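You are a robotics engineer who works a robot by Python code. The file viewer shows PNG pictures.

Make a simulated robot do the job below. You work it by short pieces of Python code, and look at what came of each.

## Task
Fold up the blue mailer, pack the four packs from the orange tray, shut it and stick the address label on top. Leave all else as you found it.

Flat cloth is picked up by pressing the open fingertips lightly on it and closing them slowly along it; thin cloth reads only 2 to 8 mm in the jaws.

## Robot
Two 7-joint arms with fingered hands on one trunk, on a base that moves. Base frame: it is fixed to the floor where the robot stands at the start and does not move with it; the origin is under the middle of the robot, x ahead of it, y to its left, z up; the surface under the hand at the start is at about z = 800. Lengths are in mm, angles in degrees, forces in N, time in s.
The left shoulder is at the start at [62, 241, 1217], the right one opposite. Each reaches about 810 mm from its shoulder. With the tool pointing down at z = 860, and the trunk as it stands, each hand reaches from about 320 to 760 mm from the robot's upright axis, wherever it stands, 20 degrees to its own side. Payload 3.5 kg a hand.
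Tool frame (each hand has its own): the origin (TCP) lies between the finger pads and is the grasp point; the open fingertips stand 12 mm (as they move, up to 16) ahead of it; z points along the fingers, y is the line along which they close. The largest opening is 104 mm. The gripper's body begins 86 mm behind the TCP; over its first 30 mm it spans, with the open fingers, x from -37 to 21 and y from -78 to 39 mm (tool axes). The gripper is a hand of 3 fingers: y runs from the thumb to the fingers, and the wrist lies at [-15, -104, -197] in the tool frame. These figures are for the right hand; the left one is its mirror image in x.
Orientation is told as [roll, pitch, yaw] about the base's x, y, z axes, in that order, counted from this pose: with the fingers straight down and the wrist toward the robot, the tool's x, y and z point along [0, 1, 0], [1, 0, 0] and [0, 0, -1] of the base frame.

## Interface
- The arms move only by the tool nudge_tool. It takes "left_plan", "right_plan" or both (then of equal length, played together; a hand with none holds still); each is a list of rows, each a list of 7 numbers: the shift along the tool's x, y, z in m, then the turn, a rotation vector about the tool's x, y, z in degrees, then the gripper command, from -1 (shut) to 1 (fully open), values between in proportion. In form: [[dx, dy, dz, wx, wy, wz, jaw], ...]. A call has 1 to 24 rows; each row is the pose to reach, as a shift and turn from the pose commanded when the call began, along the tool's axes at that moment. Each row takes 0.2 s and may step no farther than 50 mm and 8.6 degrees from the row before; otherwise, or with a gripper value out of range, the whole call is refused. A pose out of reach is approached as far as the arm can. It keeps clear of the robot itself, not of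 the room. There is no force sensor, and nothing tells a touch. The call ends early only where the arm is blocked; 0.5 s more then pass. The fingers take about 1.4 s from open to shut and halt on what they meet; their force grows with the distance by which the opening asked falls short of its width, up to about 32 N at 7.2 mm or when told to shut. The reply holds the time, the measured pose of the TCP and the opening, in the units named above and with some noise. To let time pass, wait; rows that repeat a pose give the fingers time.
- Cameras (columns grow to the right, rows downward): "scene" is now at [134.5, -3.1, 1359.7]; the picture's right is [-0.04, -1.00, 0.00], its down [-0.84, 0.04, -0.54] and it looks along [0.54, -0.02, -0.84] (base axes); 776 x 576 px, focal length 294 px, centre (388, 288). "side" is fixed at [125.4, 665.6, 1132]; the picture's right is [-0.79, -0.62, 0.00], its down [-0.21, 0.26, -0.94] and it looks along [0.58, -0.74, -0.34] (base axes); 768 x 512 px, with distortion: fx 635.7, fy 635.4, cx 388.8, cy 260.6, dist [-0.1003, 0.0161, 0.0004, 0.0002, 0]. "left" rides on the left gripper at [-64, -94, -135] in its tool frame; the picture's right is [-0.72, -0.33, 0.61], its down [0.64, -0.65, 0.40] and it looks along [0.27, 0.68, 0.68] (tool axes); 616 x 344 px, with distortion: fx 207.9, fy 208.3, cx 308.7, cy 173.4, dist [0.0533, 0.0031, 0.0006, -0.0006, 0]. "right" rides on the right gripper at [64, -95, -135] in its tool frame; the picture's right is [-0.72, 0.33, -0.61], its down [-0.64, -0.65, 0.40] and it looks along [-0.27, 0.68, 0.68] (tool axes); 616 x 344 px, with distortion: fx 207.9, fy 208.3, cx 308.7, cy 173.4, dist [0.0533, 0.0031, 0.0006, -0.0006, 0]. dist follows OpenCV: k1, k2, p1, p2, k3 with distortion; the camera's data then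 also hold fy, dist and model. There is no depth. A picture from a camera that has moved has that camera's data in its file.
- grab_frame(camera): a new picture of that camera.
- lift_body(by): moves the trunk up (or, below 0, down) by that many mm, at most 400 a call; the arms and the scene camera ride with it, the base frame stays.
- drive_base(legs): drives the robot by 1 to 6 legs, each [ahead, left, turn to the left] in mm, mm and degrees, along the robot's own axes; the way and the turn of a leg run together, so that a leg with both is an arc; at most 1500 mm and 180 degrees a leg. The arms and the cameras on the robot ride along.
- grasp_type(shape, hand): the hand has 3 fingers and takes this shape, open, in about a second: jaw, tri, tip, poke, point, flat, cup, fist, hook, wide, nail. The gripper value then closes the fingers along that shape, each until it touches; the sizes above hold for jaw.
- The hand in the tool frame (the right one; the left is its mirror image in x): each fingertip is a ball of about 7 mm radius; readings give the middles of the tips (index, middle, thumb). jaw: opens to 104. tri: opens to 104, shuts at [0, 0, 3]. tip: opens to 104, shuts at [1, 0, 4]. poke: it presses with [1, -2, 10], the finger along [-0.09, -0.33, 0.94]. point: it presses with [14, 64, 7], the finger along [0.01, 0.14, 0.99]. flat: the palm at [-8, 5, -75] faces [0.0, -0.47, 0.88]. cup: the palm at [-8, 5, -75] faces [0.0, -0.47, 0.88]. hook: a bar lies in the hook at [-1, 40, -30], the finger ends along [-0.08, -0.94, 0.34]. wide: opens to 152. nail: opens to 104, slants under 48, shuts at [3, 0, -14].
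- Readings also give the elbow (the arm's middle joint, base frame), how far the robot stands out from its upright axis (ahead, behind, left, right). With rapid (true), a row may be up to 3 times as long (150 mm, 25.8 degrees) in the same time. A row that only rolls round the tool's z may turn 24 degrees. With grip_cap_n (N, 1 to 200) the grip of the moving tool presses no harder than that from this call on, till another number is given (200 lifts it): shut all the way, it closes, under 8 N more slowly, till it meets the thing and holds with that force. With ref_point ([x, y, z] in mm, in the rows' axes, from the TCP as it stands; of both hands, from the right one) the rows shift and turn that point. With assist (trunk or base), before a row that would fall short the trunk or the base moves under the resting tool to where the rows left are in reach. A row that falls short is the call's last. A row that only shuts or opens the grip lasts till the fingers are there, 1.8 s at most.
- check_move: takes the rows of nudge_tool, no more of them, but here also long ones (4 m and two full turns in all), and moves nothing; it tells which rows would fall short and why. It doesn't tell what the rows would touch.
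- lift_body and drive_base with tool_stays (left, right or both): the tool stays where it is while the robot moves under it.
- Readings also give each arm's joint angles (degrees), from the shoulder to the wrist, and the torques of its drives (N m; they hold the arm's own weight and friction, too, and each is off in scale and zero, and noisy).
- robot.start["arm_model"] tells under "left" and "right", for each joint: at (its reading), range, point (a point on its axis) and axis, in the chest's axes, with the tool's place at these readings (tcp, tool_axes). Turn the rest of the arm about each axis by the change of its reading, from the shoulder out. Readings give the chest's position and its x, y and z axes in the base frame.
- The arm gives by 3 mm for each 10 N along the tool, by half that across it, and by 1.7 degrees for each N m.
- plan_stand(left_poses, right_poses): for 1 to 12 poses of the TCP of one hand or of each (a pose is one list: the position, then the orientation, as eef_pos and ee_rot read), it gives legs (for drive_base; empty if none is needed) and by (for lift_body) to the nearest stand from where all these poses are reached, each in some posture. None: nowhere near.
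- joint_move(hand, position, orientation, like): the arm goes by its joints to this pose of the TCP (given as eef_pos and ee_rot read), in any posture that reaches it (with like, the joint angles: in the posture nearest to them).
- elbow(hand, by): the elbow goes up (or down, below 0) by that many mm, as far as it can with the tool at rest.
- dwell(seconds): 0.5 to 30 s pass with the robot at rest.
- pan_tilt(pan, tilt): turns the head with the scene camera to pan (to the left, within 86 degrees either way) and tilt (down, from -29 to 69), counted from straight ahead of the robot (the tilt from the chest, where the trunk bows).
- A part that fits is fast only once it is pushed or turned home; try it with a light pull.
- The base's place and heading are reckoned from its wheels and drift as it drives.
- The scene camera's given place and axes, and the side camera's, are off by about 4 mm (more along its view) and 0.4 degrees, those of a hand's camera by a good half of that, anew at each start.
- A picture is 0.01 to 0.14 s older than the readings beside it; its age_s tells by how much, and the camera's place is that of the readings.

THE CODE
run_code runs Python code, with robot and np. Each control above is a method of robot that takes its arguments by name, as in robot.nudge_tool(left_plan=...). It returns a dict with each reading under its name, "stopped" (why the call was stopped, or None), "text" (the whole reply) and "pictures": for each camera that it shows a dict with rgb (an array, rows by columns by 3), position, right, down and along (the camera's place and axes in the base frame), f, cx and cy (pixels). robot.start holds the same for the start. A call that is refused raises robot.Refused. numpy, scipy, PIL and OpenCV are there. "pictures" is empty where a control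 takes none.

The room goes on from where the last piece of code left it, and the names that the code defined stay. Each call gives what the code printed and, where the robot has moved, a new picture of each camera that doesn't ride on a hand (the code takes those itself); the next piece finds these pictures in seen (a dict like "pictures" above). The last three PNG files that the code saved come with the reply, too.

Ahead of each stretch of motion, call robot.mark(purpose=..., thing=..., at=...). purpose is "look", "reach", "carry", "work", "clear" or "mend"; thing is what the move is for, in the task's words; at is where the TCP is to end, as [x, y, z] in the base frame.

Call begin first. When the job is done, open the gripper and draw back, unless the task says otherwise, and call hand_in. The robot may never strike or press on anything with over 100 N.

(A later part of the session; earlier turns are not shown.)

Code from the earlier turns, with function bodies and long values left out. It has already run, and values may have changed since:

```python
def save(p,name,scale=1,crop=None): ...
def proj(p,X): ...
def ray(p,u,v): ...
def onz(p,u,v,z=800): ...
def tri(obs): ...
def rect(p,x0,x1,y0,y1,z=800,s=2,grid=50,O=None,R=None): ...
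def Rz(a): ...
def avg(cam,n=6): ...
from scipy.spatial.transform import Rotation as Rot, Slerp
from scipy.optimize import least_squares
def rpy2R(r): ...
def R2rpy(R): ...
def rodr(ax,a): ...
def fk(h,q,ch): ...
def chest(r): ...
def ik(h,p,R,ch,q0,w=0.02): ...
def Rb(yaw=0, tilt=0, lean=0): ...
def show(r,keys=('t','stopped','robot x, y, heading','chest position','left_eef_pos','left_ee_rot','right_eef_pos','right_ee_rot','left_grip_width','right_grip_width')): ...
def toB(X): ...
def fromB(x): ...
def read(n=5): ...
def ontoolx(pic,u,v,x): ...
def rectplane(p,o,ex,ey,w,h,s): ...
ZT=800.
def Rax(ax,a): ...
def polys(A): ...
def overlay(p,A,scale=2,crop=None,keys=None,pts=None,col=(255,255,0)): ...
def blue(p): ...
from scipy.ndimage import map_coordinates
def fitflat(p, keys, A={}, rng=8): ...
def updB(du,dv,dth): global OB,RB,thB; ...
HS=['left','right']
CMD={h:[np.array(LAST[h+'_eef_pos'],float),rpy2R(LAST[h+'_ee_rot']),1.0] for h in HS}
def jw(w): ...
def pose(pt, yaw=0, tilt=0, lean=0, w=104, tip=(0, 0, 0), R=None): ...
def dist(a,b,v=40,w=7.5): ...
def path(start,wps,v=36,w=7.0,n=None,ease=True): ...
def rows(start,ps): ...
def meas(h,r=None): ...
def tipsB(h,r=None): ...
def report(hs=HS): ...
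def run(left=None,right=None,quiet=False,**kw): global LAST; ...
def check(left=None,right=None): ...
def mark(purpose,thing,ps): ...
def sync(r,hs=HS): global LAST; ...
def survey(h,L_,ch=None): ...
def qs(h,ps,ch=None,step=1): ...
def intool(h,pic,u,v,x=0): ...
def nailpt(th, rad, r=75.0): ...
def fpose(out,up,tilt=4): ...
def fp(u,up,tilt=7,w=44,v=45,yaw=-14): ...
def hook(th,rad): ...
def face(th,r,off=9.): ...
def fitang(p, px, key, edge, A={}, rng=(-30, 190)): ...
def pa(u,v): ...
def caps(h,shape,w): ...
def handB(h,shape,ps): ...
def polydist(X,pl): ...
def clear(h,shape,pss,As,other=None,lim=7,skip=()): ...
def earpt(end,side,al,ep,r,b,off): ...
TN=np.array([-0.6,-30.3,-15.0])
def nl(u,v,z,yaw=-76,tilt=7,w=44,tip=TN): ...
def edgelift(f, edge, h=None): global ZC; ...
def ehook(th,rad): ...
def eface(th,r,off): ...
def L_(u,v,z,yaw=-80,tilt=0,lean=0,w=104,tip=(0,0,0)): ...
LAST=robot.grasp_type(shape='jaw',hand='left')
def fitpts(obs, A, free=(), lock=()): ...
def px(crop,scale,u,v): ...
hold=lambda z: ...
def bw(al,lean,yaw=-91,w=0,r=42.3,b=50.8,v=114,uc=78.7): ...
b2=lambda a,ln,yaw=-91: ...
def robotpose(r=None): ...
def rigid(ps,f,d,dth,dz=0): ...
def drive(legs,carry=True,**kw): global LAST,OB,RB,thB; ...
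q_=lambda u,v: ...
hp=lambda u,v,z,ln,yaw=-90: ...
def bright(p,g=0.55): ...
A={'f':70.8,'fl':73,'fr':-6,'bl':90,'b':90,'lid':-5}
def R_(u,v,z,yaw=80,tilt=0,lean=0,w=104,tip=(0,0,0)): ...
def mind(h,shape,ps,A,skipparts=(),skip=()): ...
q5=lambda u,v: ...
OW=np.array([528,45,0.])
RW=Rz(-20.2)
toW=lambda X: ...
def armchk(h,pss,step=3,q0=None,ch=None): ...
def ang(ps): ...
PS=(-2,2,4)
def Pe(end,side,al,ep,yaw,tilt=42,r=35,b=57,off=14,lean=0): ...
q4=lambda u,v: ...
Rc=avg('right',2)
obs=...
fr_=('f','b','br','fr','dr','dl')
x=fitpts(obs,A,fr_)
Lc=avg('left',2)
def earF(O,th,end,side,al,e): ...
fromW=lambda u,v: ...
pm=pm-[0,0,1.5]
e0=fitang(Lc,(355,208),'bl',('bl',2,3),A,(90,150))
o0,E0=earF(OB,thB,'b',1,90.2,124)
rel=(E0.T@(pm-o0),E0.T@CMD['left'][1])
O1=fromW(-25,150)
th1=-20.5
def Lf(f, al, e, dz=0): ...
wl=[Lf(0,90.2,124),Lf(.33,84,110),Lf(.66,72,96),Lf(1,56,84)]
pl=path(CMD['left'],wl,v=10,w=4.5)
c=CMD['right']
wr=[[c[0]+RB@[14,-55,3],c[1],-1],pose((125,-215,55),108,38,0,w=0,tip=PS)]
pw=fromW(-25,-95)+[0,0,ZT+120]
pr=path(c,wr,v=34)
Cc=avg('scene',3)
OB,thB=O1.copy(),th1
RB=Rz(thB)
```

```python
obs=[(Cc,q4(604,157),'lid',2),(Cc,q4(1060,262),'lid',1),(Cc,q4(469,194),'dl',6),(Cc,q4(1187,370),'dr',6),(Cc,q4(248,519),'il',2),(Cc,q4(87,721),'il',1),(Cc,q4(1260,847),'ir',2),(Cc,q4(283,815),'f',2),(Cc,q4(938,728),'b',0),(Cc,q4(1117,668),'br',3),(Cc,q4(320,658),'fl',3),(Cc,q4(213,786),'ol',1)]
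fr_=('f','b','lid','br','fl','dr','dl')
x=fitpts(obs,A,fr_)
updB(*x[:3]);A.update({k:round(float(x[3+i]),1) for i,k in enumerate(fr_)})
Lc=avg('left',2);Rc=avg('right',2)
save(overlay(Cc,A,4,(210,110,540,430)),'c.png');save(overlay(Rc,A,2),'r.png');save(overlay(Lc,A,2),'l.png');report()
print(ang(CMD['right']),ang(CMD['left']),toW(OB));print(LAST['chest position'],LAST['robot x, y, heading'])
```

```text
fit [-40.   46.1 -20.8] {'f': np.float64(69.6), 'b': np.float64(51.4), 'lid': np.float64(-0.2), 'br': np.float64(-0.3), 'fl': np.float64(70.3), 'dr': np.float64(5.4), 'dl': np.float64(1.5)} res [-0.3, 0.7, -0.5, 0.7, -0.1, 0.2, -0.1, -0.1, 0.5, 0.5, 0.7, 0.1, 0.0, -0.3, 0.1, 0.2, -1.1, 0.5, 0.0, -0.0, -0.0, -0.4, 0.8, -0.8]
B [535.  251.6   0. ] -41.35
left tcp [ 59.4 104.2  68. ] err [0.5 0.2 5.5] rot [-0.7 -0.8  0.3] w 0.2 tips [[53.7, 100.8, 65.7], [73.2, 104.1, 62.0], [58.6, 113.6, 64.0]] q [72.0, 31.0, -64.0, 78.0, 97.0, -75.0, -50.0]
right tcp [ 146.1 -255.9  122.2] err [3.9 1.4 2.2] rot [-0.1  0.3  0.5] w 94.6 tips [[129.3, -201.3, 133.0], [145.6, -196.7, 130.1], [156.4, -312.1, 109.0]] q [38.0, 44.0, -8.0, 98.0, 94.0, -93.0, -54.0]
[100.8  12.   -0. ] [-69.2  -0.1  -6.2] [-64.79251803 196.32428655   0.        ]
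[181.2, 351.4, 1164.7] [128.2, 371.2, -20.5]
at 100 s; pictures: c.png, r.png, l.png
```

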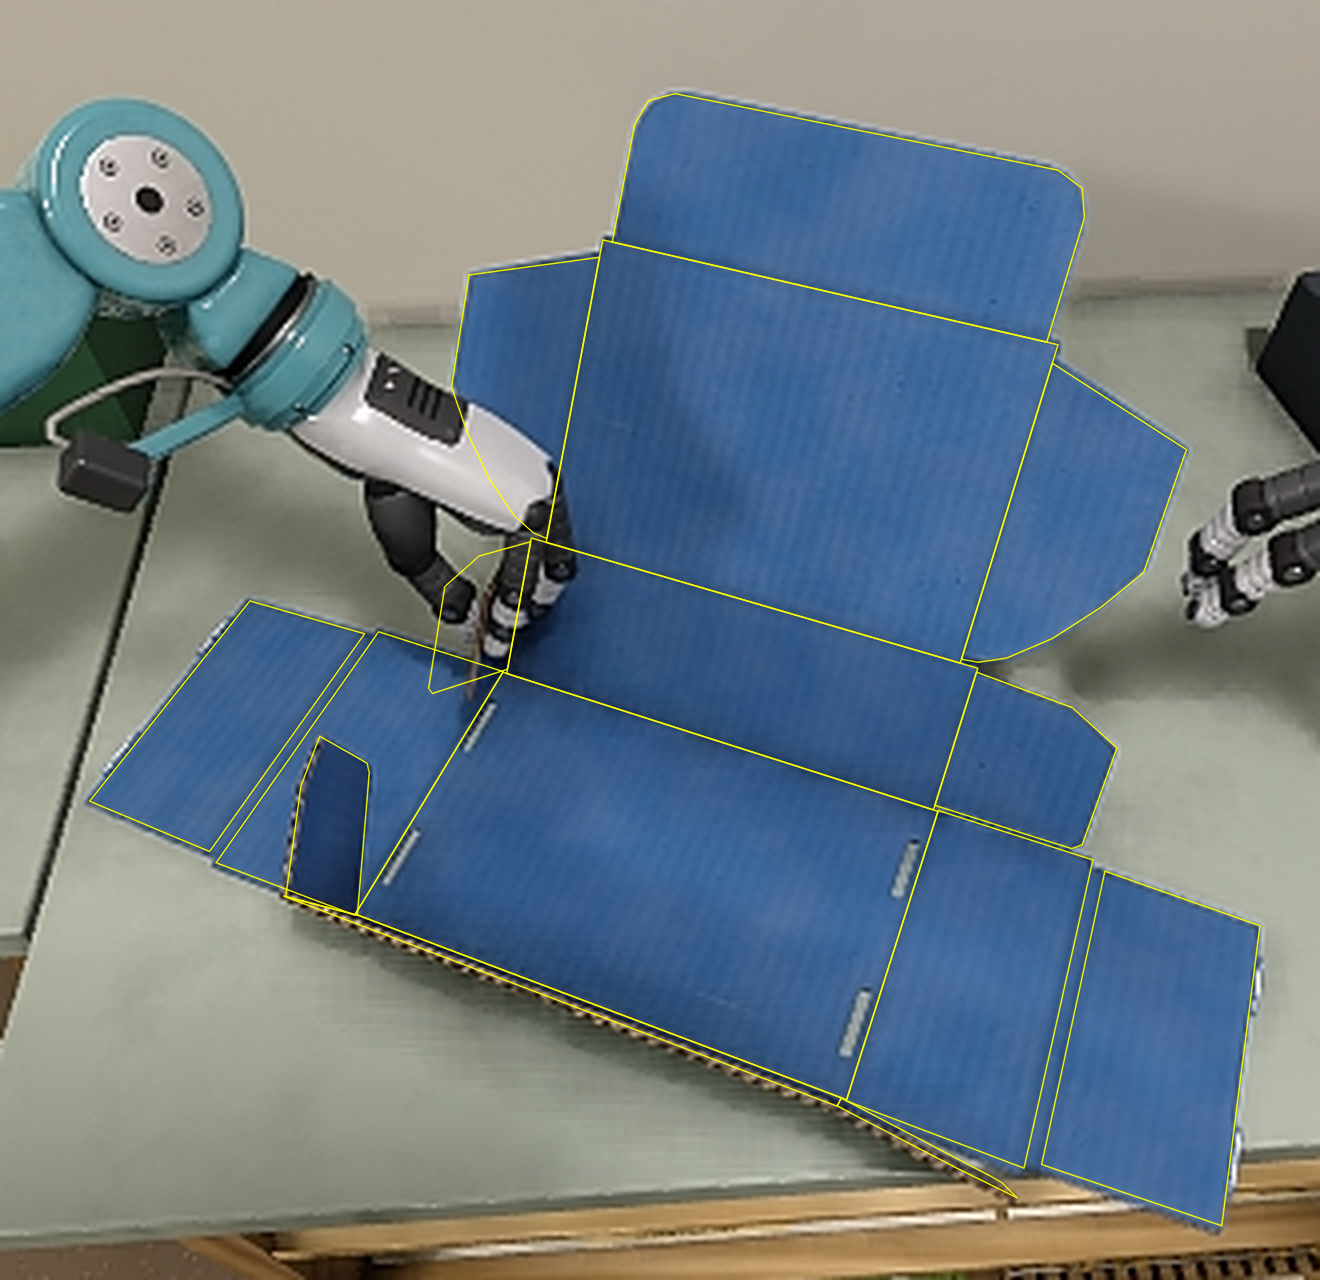

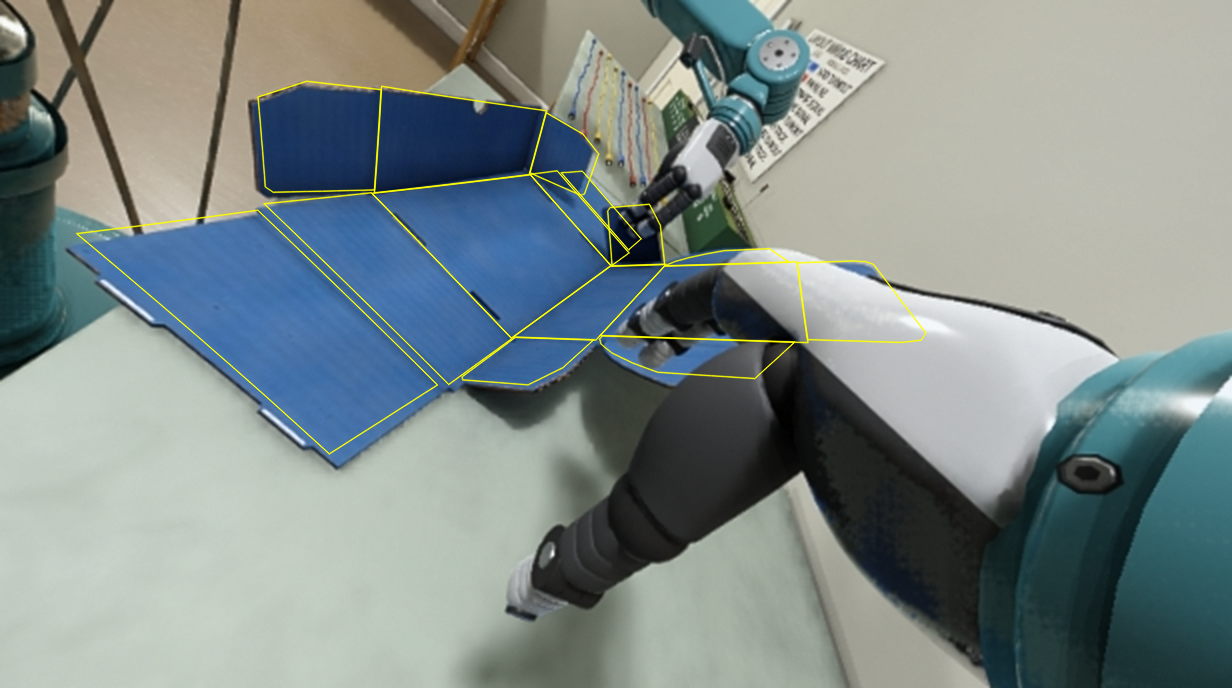

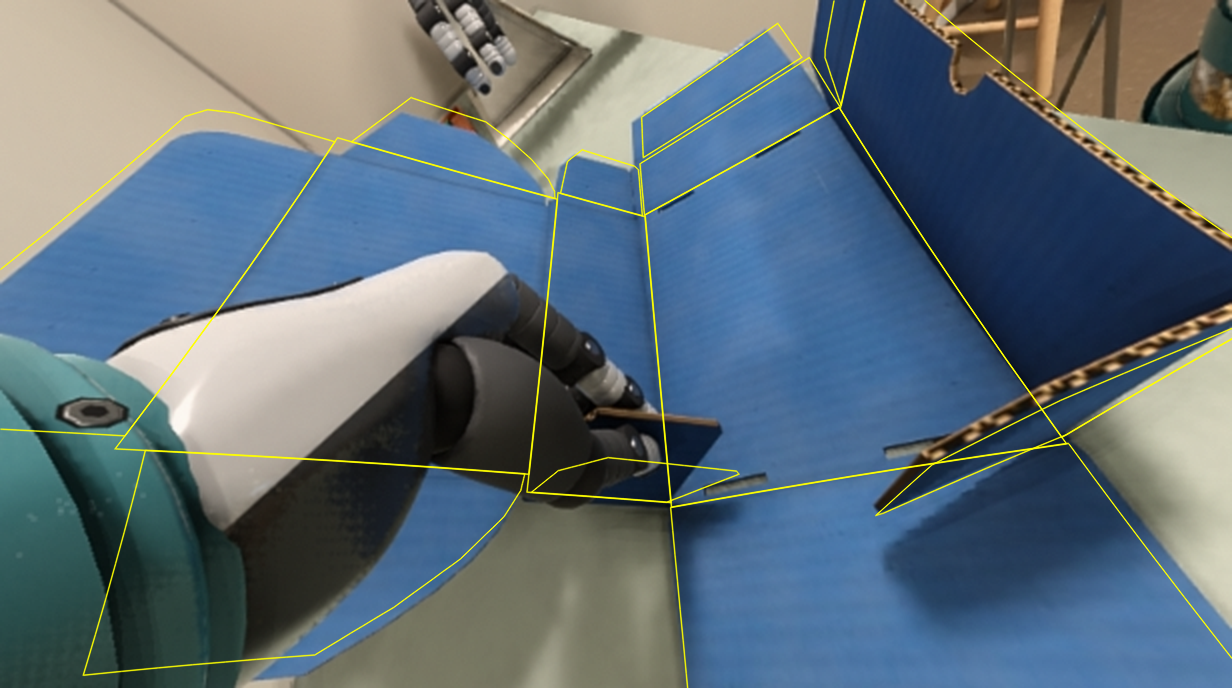

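```python
def resync(h,f=1.,pos=True):
    p,R=meas(h)
    if pos: CMD[h][0]=CMD[h][0]+f*(p-CMD[h][0])
    CMD[h][1]=Rot.from_rotvec(f*Rot.from_matrix(R@CMD[h][1].T).as_rotvec()).as_matrix()@CMD[h][1]
resync('right',.7);resync('left',.8,pos=False)
A.update(bl=103);A2={**A,'bl':72,'b':47}
c=CMD['left']
wl=[[c[0]+[0,0,2],c[1],jw(30)],[c[0]+RB@[-6,10,30],c[1],jw(52)],[c[0]+RB@[-25,50,75],RB@Rb(-66,4,0),jw(60)],[fromW(-25,400)+[0,0,ZT+95],Rz(th1)@Rb(-82,7,0),jw(60)]]
pl=[wl[0],wl[0]]+path(wl[0],wl[1:],v=36)
wr=[R_(60,-170,135,92,8,0),R_(5,-50,90,86,2,0),R_(0,-10,36,84,0,0)]
pr=path(CMD['right'],wr,v=38)
print(len(pl),len(pr));clear('left','jaw',pl[2:],A2);print('r');clear('right','jaw',pr,A2,other=('left','jaw',pl));armchk('right',pr,3);armchk('left',pl,4)
```

```text
9 10
0 bl:thumbtip -2
r
0 [ 36.  43.  -8. 104.  92. -91. -49.] 0.0 0.0 elbowW [-288. -277.  975.] wristW [ -43. -220. 1099.] board 88
3 [ 36.  37. -17. 126.  74. -88. -20.] 0.0 0.0 elbowW [-279. -247.  952.] wristW [-101. -106. 1116.] board 169
6 [ 41.  21. -36. 125.  51. -90.  -4.] 0.0 0.0 elbowW [-243. -166.  928.] wristW [-113.   18. 1093.] board 184
9 [ 39.  13. -46. 112.  37. -84.  -3.] 0.0 0.0 elbowW [-247. -120.  912.] wristW [-103.   87. 1033.] board 217
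0 [ 72.  31. -64.  78.  97. -74. -50.] 0.0 0.0 elbowW [-165.  541. 1046.] wristW [  63.  378. 1058.] board 668
4 [ 74.  42. -59.  89. 101. -76. -47.] 0.0 0.0 elbowW [-186.  589. 1071.] wristW [  40.  433. 1124.] board 724
8 [ 60.  61. -54. 102. 107. -65. -55.] 0.0 0.0 elbowW [-273.  662. 1069.] wristW [ -27.  529. 1078.] board 807
at 100 s; pictures: none, as the robot has not moved
```

```python
mark('reach','blue mailer: floor',pr)
r=run(left=pl,right=pr)
Cc=avg('scene',3);Lc=avg('left',2)
save(overlay(Cc,A2,4,(210,110,540,430)),'c.png');save(overlay(Lc,A2,2),'l.png')
print(fitflat(Cc,['il','ol','ir','or'],A2))
```

```text
["left joints allow a turn about the tool's z of: [140.0, -190.0]", "right joints allow a turn about the tool's z of: [80.0, -180.0]"]
t 103.1
left tcp [-36.1 204.9  99.6] err [0.3 0.6 4.6] rot [ 0.1 -0.   0. ] w 58.6 tips [[-23.5, 170.0, 99.5], [-9.1, 177.4, 99.8], [-54.6, 237.8, 91.5]] q [60.0, 61.0, -53.0, 102.0, 107.0, -66.0, -54.0]
right tcp [ -0.7 -11.9  36. ] err [-0.7 -1.9  0. ] rot [-0.1  0.   0.1] w 94.6 tips [[-0.6, 46.2, 34.6], [16.3, 45.2, 31.6], [-7.5, -70.1, 35.1]] q [40.0, 14.0, -48.0, 113.0, 38.0, -83.0, -2.0]
(array([-7.36, -2.5 ,  4.12, -0.  ]), 51, np.float64(1.26))
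at 104 s; pictures: scene, side, c.png, l.png
```

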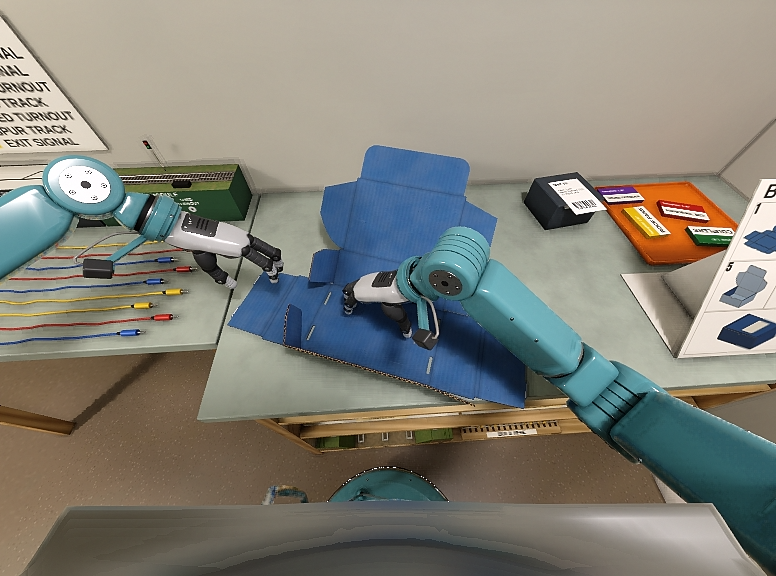

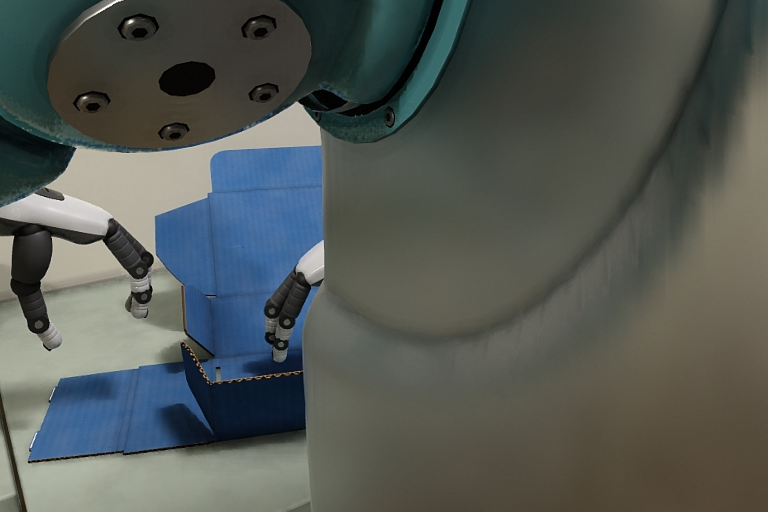

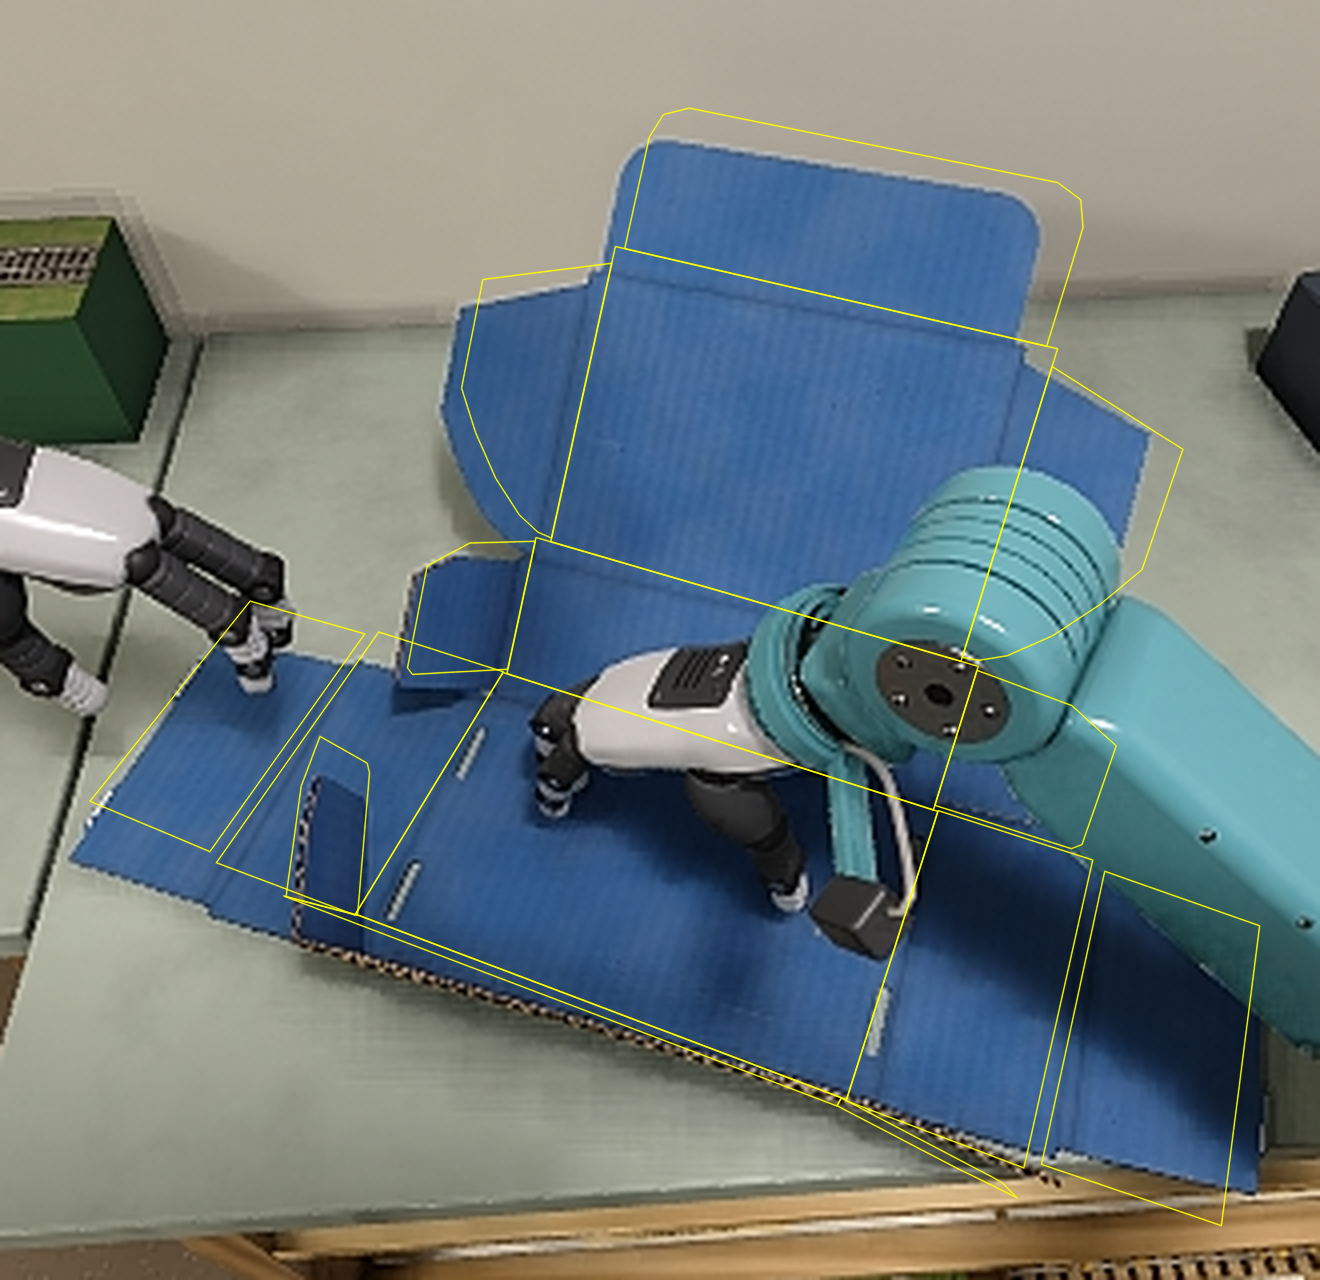

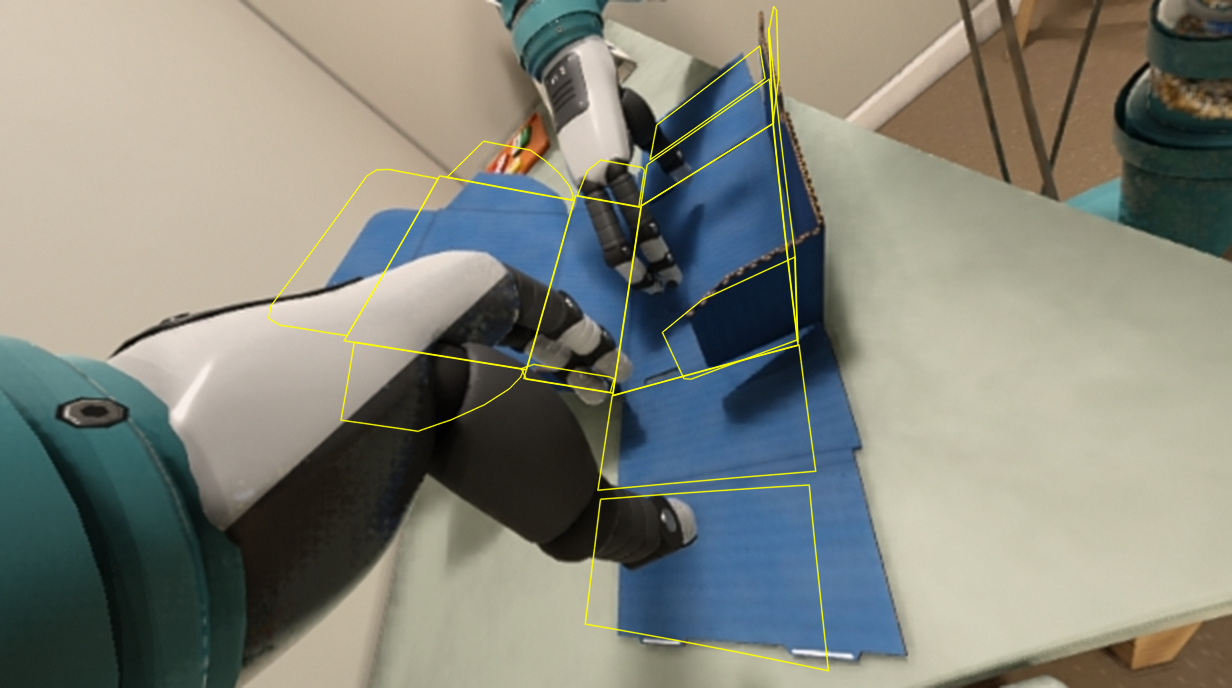

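```python
def autofit(pics,A,free=(),rngs=(9,6,4,2.5,2),lock=(),upd=True,keys=None,pf=None):
    pf=pf or polys
    if isinstance(pics,dict): pics=[pics]
    x=np.r_[0,0,0,[A.get(k,0) for k in free]].astype(float);x0=x.copy()
    def model(x): 
        PL=pf({**A,**dict(zip(free,x[3:]))});R=RB@Rz(x[2]);O=OB+RB@[x[0],x[1],0];return {k:v@R.T+O for k,v in PL.items()}
    BL=[blue(p) for p in pics];RG=[p['rgb'].astype(float) for p in pics]
    for rng in rngs:
        PL=model(x);ob=[]
        for ip,p in enumerate(pics):
            H,Wd=BL[ip].shape
            for k,pl in PL.items():
                if keys and k not in keys: continue
                cc=proj(p,pl.mean(0))[0]
                for i in range(len(pl)):
                    a,b=pl[i],pl[(i+1)%len(pl)];Ln=np.linalg.norm(b-a)
                    if Ln<14: continue
                    for t in np.arange(5,Ln-4,6)/Ln:
                        X=a+t*(b-a)
                        if (X-p['position'])@np.array(p['along'])<30: continue
                        u0,u1=proj(p,np.array([X,X+(b-a)/Ln]));d=u1-u0
                        if np.linalg.norm(d)<1e-2: continue
                        n=np.array([d[1],-d[0]])/np.linalg.norm(d);n*=np.sign(n@(u0-cc)) or 1
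                        ss=np.arange(-rng-1.5,rng+1.51,.25);uv=u0+ss[:,None]*n
                        if uv.min()<2 or uv[:,0].max()>Wd-3 or uv[:,1].max()>H-3: continue
                        v=map_coordinates(BL[ip],[uv[:,1],uv[:,0]],order=1);o=RG[ip][int(round(uv[-1,1])),int(round(uv[-1,0]))]
                        if v[:4].mean()<.12 or v[-4:].mean()>.02 or (o[1]-o[0])/o.sum()>.06 or o.mean()<55 or o.mean()>205: continue
                        j=np.argmax(v<(v[:4].mean()+v[-4:].mean())/2)
                        ob.append((ip,k,i,t,u0+(ss[j]-.125)*n,n))
        def f(x):
            PL=model(x);r=[]
            for ip,p in enumerate(pics):
                oo=[o for o in ob if o[0]==ip]
                if not oo: continue
                X=np.array([PL[k][i]*(1-t)+PL[k][(i+1)%len(PL[k])]*t for _,k,i,t,_,_ in oo])
                r+=list(((proj(p,X)-np.array([o[4] for o in oo]))*np.array([o[5] for o in oo])).sum(1))
            return np.r_[r,[(x[i]-x0[i])*(20 if i in lock else .02) for i in range(len(x))]]
        s=least_squares(f,x,loss='soft_l1',f_scale=.5);x=s.x
    res={k:round(float(v),1) for k,v in zip(free,x[3:])}
    print('auto',x[:3].round(1),res,'n',len(ob),'med',np.median(np.abs(s.fun[:len(ob)])).round(2))
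    if upd: updB(*x[:3]);A.update(res)
    return x
A.update(b=39,bl=70)
updB(-8,-2,4.2)
autofit(Cc,A,('b','lid','bl','f'))
save(overlay(Cc,A,4,(210,110,540,430)),'c.png');save(overlay(Lc,A,2),'l.png');report();print(toW(OB))
```

```text
B [527.7 255.4   0. ] -37.15
auto [ 0.9 -2.9  0.5] {'b': 40.2, 'lid': 0.9, 'bl': 72.8, 'f': 72.0} n 289 med 0.24
B [526.6 252.6   0. ] -36.69
left tcp [-12.  211.4  99.6] err [0.4 0.6 4.6] rot [ 0.1 -0.   0. ] w 58.6 tips [[-2.4, 175.6, 99.5], [12.6, 181.8, 99.8], [-27.8, 245.7, 91.5]] q [60.0, 61.0, -53.0, 102.0, 107.0, -66.0, -54.0]
right tcp [ 5.6 -7.5 36. ] err [-0.9 -1.8  0. ] rot [-0.1  0.   0.1] w 94.6 tips [[10.4, 50.4, 34.6], [27.2, 48.0, 31.6], [-5.9, -65.0, 35.1]] q [40.0, 14.0, -48.0, 113.0, 38.0, -83.0, -2.0]
[-72.99271978 194.32173368   0.        ]
at 104 s; pictures: c.png, l.png
```

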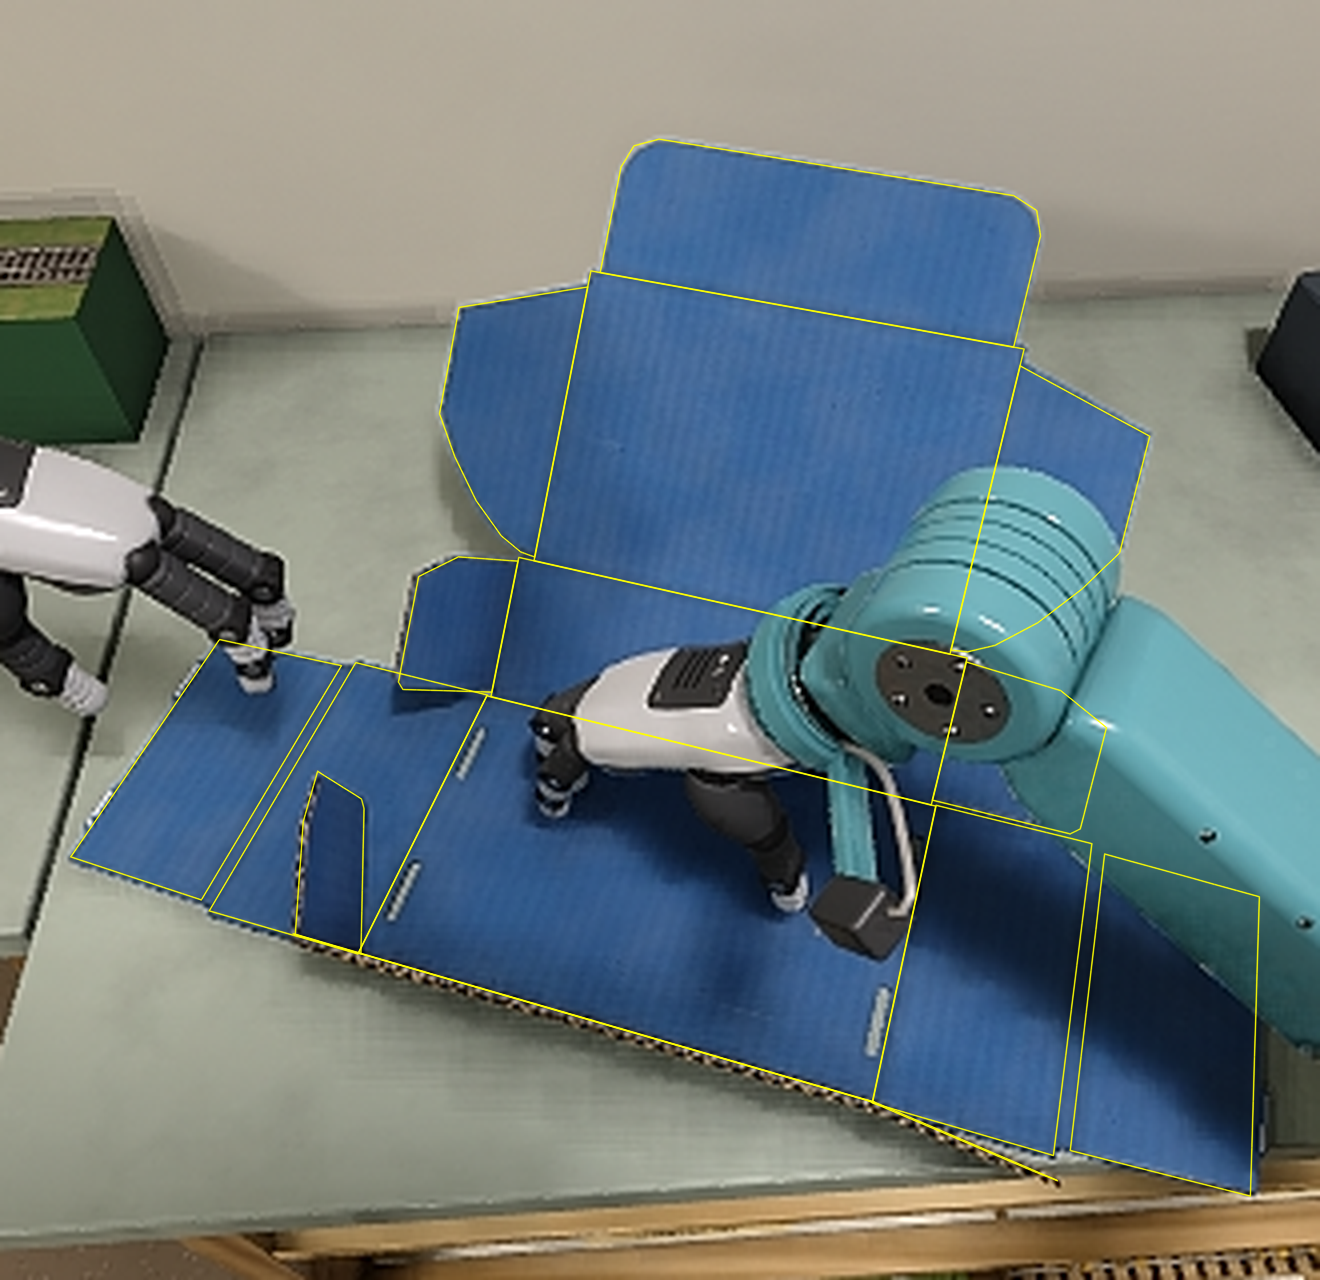

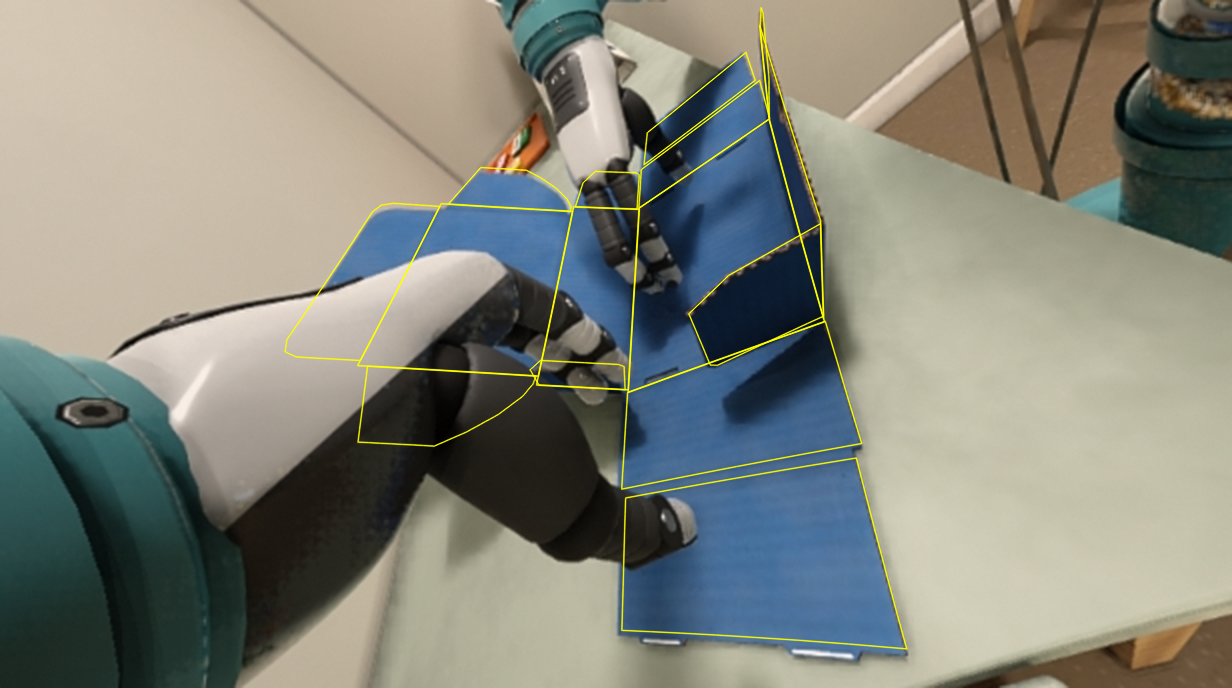

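```python
resync('left');resync('right',.5)
c=CMD['right'];hold=R_(2,-10,6.5,82,0,0)
O1=fromW(-25,145);d=O1-OB;dth=-20.5-thB
pr=path(c,[hold],v=12)+path(hold,[rigid(hold,f,d,dth) for f in (.33,.66,1)],v=14,w=3.5)
pr+=[[pr[-1][0]+[0,0,-3.5],pr[-1][1],1.]]
print(len(pr));armchk('right',pr,4)
mark('mend','blue mailer',pr)
r=run(right=pr)
OB,thB=O1.copy(),-20.5;RB=Rz(thB)
Cc=avg('scene',3);autofit(Cc,A,('b','bl'),rngs=(12,9,6,4,2.5,2))
save(overlay(Cc,A,4,(210,110,560,400)),'c.png');report();print(toW(OB))
```

```text
12
0 [ 40.  14. -48. 112.  38. -82.  -3.] 0.0 0.0 elbowW [-245. -127.  915.] wristW [-103.   86. 1028.] board 212
4 [ 38.  16. -49. 109.  41. -77.  -9.] 0.0 0.0 elbowW [-252. -136.  912.] wristW [ -97.   78. 1004.] board 207
8 [ 44.  19. -46. 100.  56. -76. -27.] 0.0 0.0 elbowW [-231. -153.  932.] wristW [ -43.   42. 1004.] board 189
11 [ 45.  20. -45.  95.  60. -77. -35.] 0.0 0.0 elbowW [-224. -155.  939.] wristW [ -23.   29. 1000.] board 185
["right joints allow a turn about the tool's z of: [120.0, -150.0]"]
t 106.7
left tcp [-13.  211.9 100.1] err [-1.   0.5  0.5] rot [ 0. -0. -0.] w 58.6 tips [[-3.4, 176.1, 100.0], [11.6, 182.3, 100.3], [-28.8, 246.2, 92.0]] q [60.0, 61.0, -53.0, 102.0, 107.0, -66.0, -54.0]
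right tcp [ 63.3 -38.4  11.3] err [-1.5  4.3  8.3] rot [1.5 0.1 0.1] w 94.1 tips [[49.2, 18.0, 11.5], [65.7, 22.4, 8.6], [70.6, -95.3, 7.6]] q [46.0, 20.0, -45.0, 96.0, 62.0, -76.0, -34.0]
code73:27: RuntimeWarning: invalid value encountered in scalar divide
  if v[:4].mean()<.12 or v[-4:].mean()>.02 or (o[1]-o[0])/o.sum()>.06 or o.mean()<55 or o.mean()>205: continue
auto [-48.1  46.4 -15.7] {'b': 40.0, 'bl': 71.0} n 276 med 0.34
B [525.8 250.    0. ] -36.2
left tcp [-12.1 214.6 100.1] err [-1.   0.5  0.5] rot [ 0. -0. -0.] w 58.6 tips [[-2.7, 178.7, 100.0], [12.3, 184.8, 100.3], [-27.6, 249.0, 92.0]] q [60.0, 61.0, -53.0, 102.0, 107.0, -66.0, -54.0]
right tcp [ 62.1 -36.3  11.3] err [-1.4  4.4  8.3] rot [1.5 0.1 0.1] w 94.1 tips [[48.5, 20.2, 11.5], [65.0, 24.4, 8.6], [68.9, -93.4, 7.6]] q [46.0, 20.0, -45.0, 96.0, 62.0, -76.0, -34.0]
[-72.86165709 191.60583217   0.        ]
at 107 s; pictures: scene, side, c.png
```

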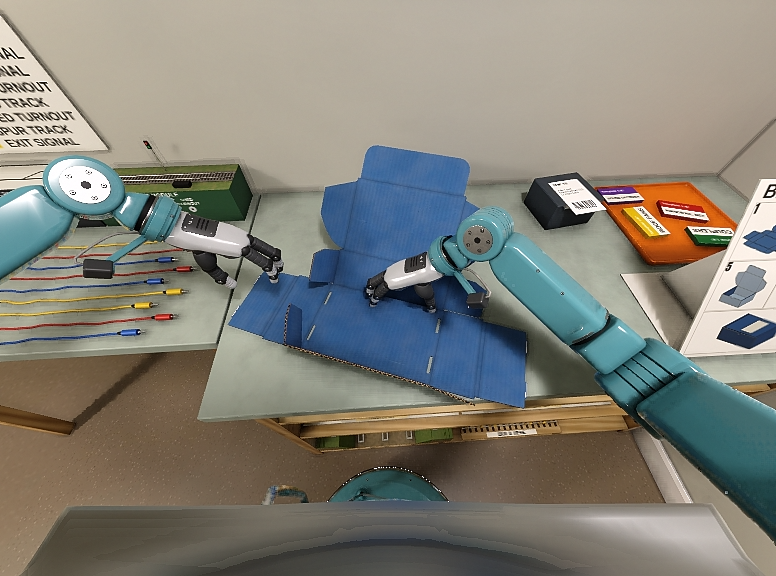

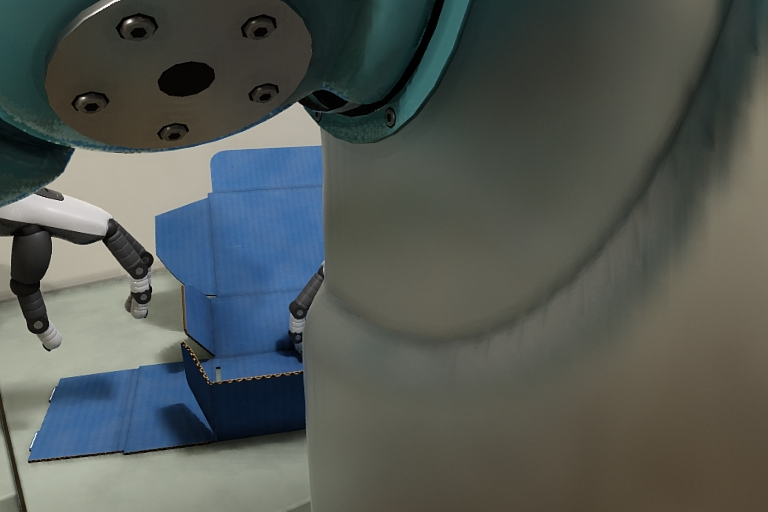

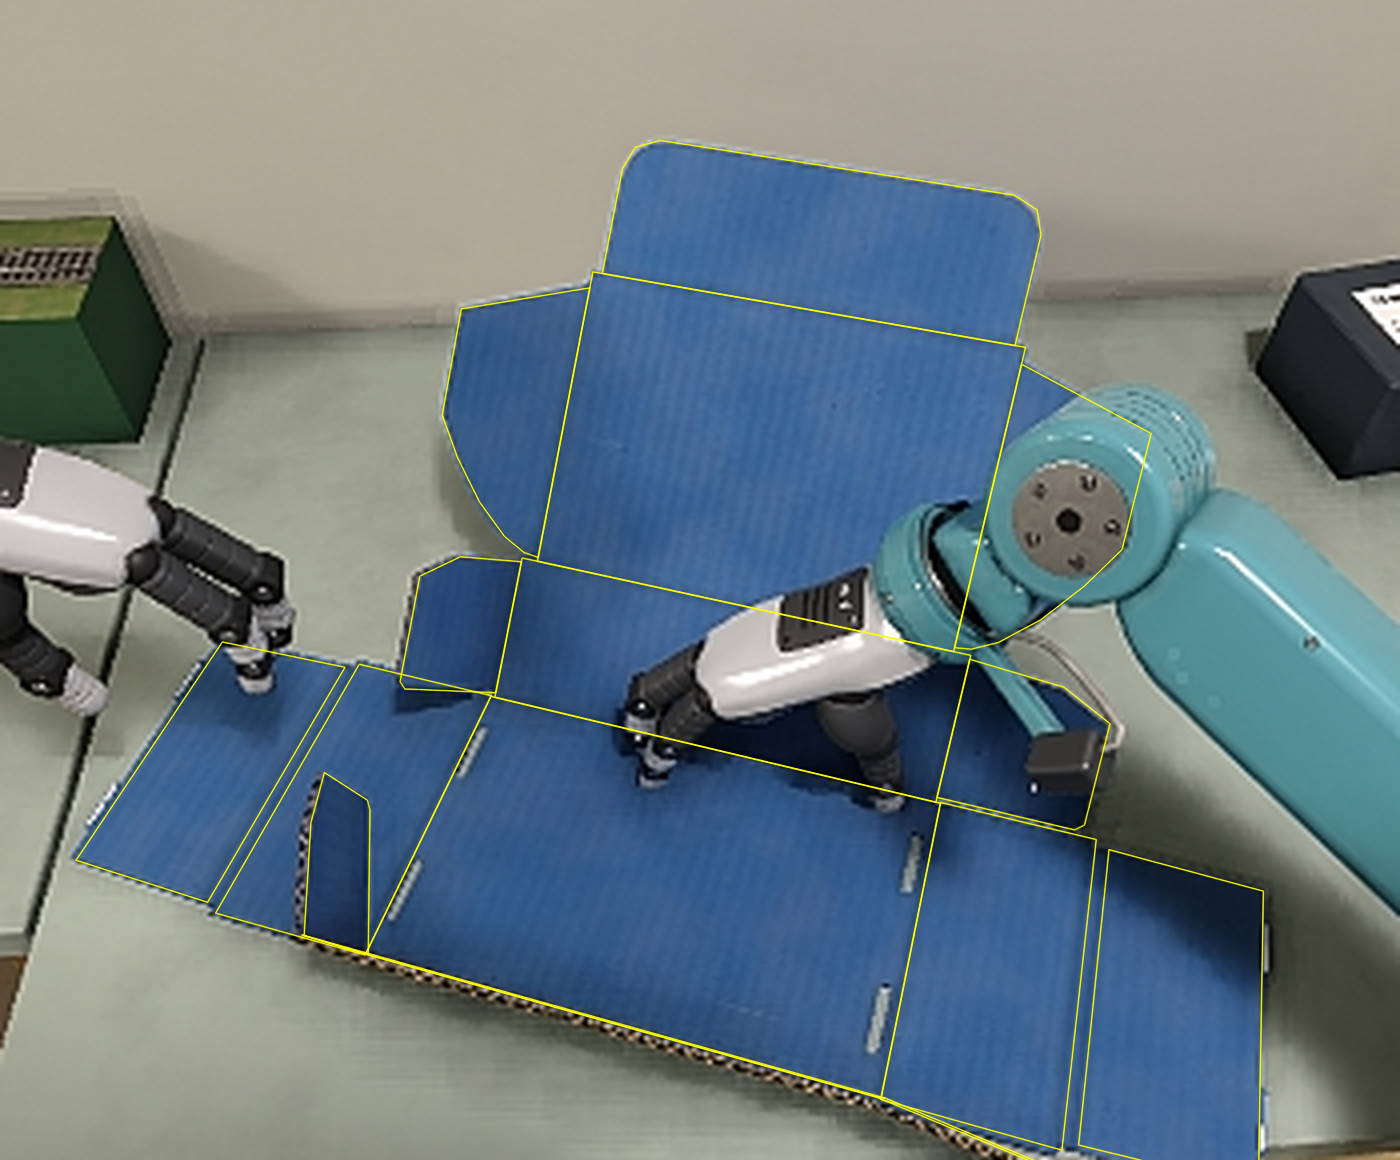

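```python
print(TN)
hov=nl(12,294,26,yaw=-80)
armchk('left',[hov]+[nl(12,120.3+152.3*np.cos(np.radians(b))+6.4,1.5+152.3*np.sin(np.radians(b))+5.5,yaw=-80) for b in (0,20,40,60,80,105)],1)
mark('reach','blue mailer: left side flap',hov)
r=robot.grasp_type(shape='nail',hand='left');LAST=r;CMD['left'][2]=1.0
report(['left'])
pl=path(CMD['left'],[nl(5,280,62,yaw=-76),hov],v=30)
r=run(left=pl)
Cc=avg('scene',3);Lc=avg('left',3);autofit(Cc,A,('b','bl'),rngs=(4,2.5,2))
print(fitflat(Lc,['il','ol'],A))
save(overlay(Cc,A,6,(200,230,380,370),pts=tipsB('left')+[0,0,ZT]),'c.png');save(overlay(Lc,A,2.5,pts=tipsB('left')+[0,0,ZT]),'l.png');report()
```

```text
[ -0.6 -30.3 -15. ]
0 [ 61.  47. -56.  69. 109. -80. -87.] 0.0 0.0 elbowW [-228.  614. 1034.] wristW [ 45. 565. 998.] board 809
1 [ 59.  46. -56.  70. 108. -77. -87.] 0.0 0.0 elbowW [-229.  608. 1025.] wristW [ 41. 550. 979.] board 809
2 [ 62.  49. -55.  78. 109. -79. -79.] 0.0 0.0 elbowW [-230.  620. 1043.] wristW [  39.  541. 1031.] board 809
3 [ 66.  50. -55.  86. 109. -79. -69.] 0.0 0.0 elbowW [-226.  624. 1057.] wristW [  31.  516. 1077.] board 805
4 [ 69.  48. -55.  93. 108. -78. -59.] 0.0 0.0 elbowW [-216.  619. 1064.] wristW [  20.  477. 1111.] board 767
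5 [ 71.  45. -56.  99. 105. -76. -50.] 0.0 0.0 elbowW [-202.  605. 1065.] wristW [   7.  429. 1129.] board 721
6 [ 72.  38. -60. 103.  99. -72. -40.] 0.0 0.0 elbowW [-182.  576. 1057.] wristW [ -12.  366. 1126.] board 658
left tcp [-12.  214.3 100.2] err [-0.9  0.2  0.6] rot [ 0. -0. -0.] w 94.2 tips [[11.6, 160.6, 104.9], [-5.5, 226.8, 142.0], [-35.4, 267.7, 91.2]] q [60.0, 61.0, -53.0, 102.0, 107.0, -66.0, -54.0]
["left joints allow a turn about the tool's z of: [100.0, -230.0]"]
t 109.7
left tcp [ 17.5 260.2  13.6] err [-0.6 -2.5 -1.2] rot [-0.2 -0.  -0.1] w 46.5 tips [[21.1, 236.0, 31.5], [24.5, 270.9, 60.5], [11.0, 290.8, 19.0]] q [62.0, 47.0, -57.0, 69.0, 110.0, -79.0, -87.0]
right tcp [ 63.1 -37.3  12.6] err [-0.4  3.3  9.6] rot [ 1.4 -0.  -0.1] w 91.9 tips [[49.7, 19.2, 12.7], [65.3, 22.8, 10.0], [70.4, -93.4, 9.3]] q [46.0, 20.0, -45.0, 97.0, 62.0, -76.0, -34.0]
auto [-0.4  1.5 -0.4] {'b': 40.1, 'bl': 72.2} n 319 med 0.21
B [526.3 251.5   0. ] -36.6
(array([-1.63,  3.3 , -0.35, -3.38]), 69, np.float64(1.39))
left tcp [ 16.1 258.8  13.6] err [-0.6 -2.5 -1.2] rot [-0.2 -0.  -0.1] w 46.5 tips [[19.9, 234.6, 31.5], [23.0, 269.5, 60.5], [9.4, 289.3, 19.0]] q [62.0, 47.0, -57.0, 69.0, 110.0, -79.0, -87.0]
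right tcp [ 63.7 -38.4  12.6] err [-0.5  3.3  9.6] rot [ 1.4 -0.  -0.1] w 91.9 tips [[50.0, 18.0, 12.7], [65.6, 21.7, 10.0], [71.5, -94.4, 9.3]] q [46.0, 20.0, -45.0, 97.0, 62.0, -76.0, -34.0]
at 111 s; pictures: scene, side, c.png, l.png
```

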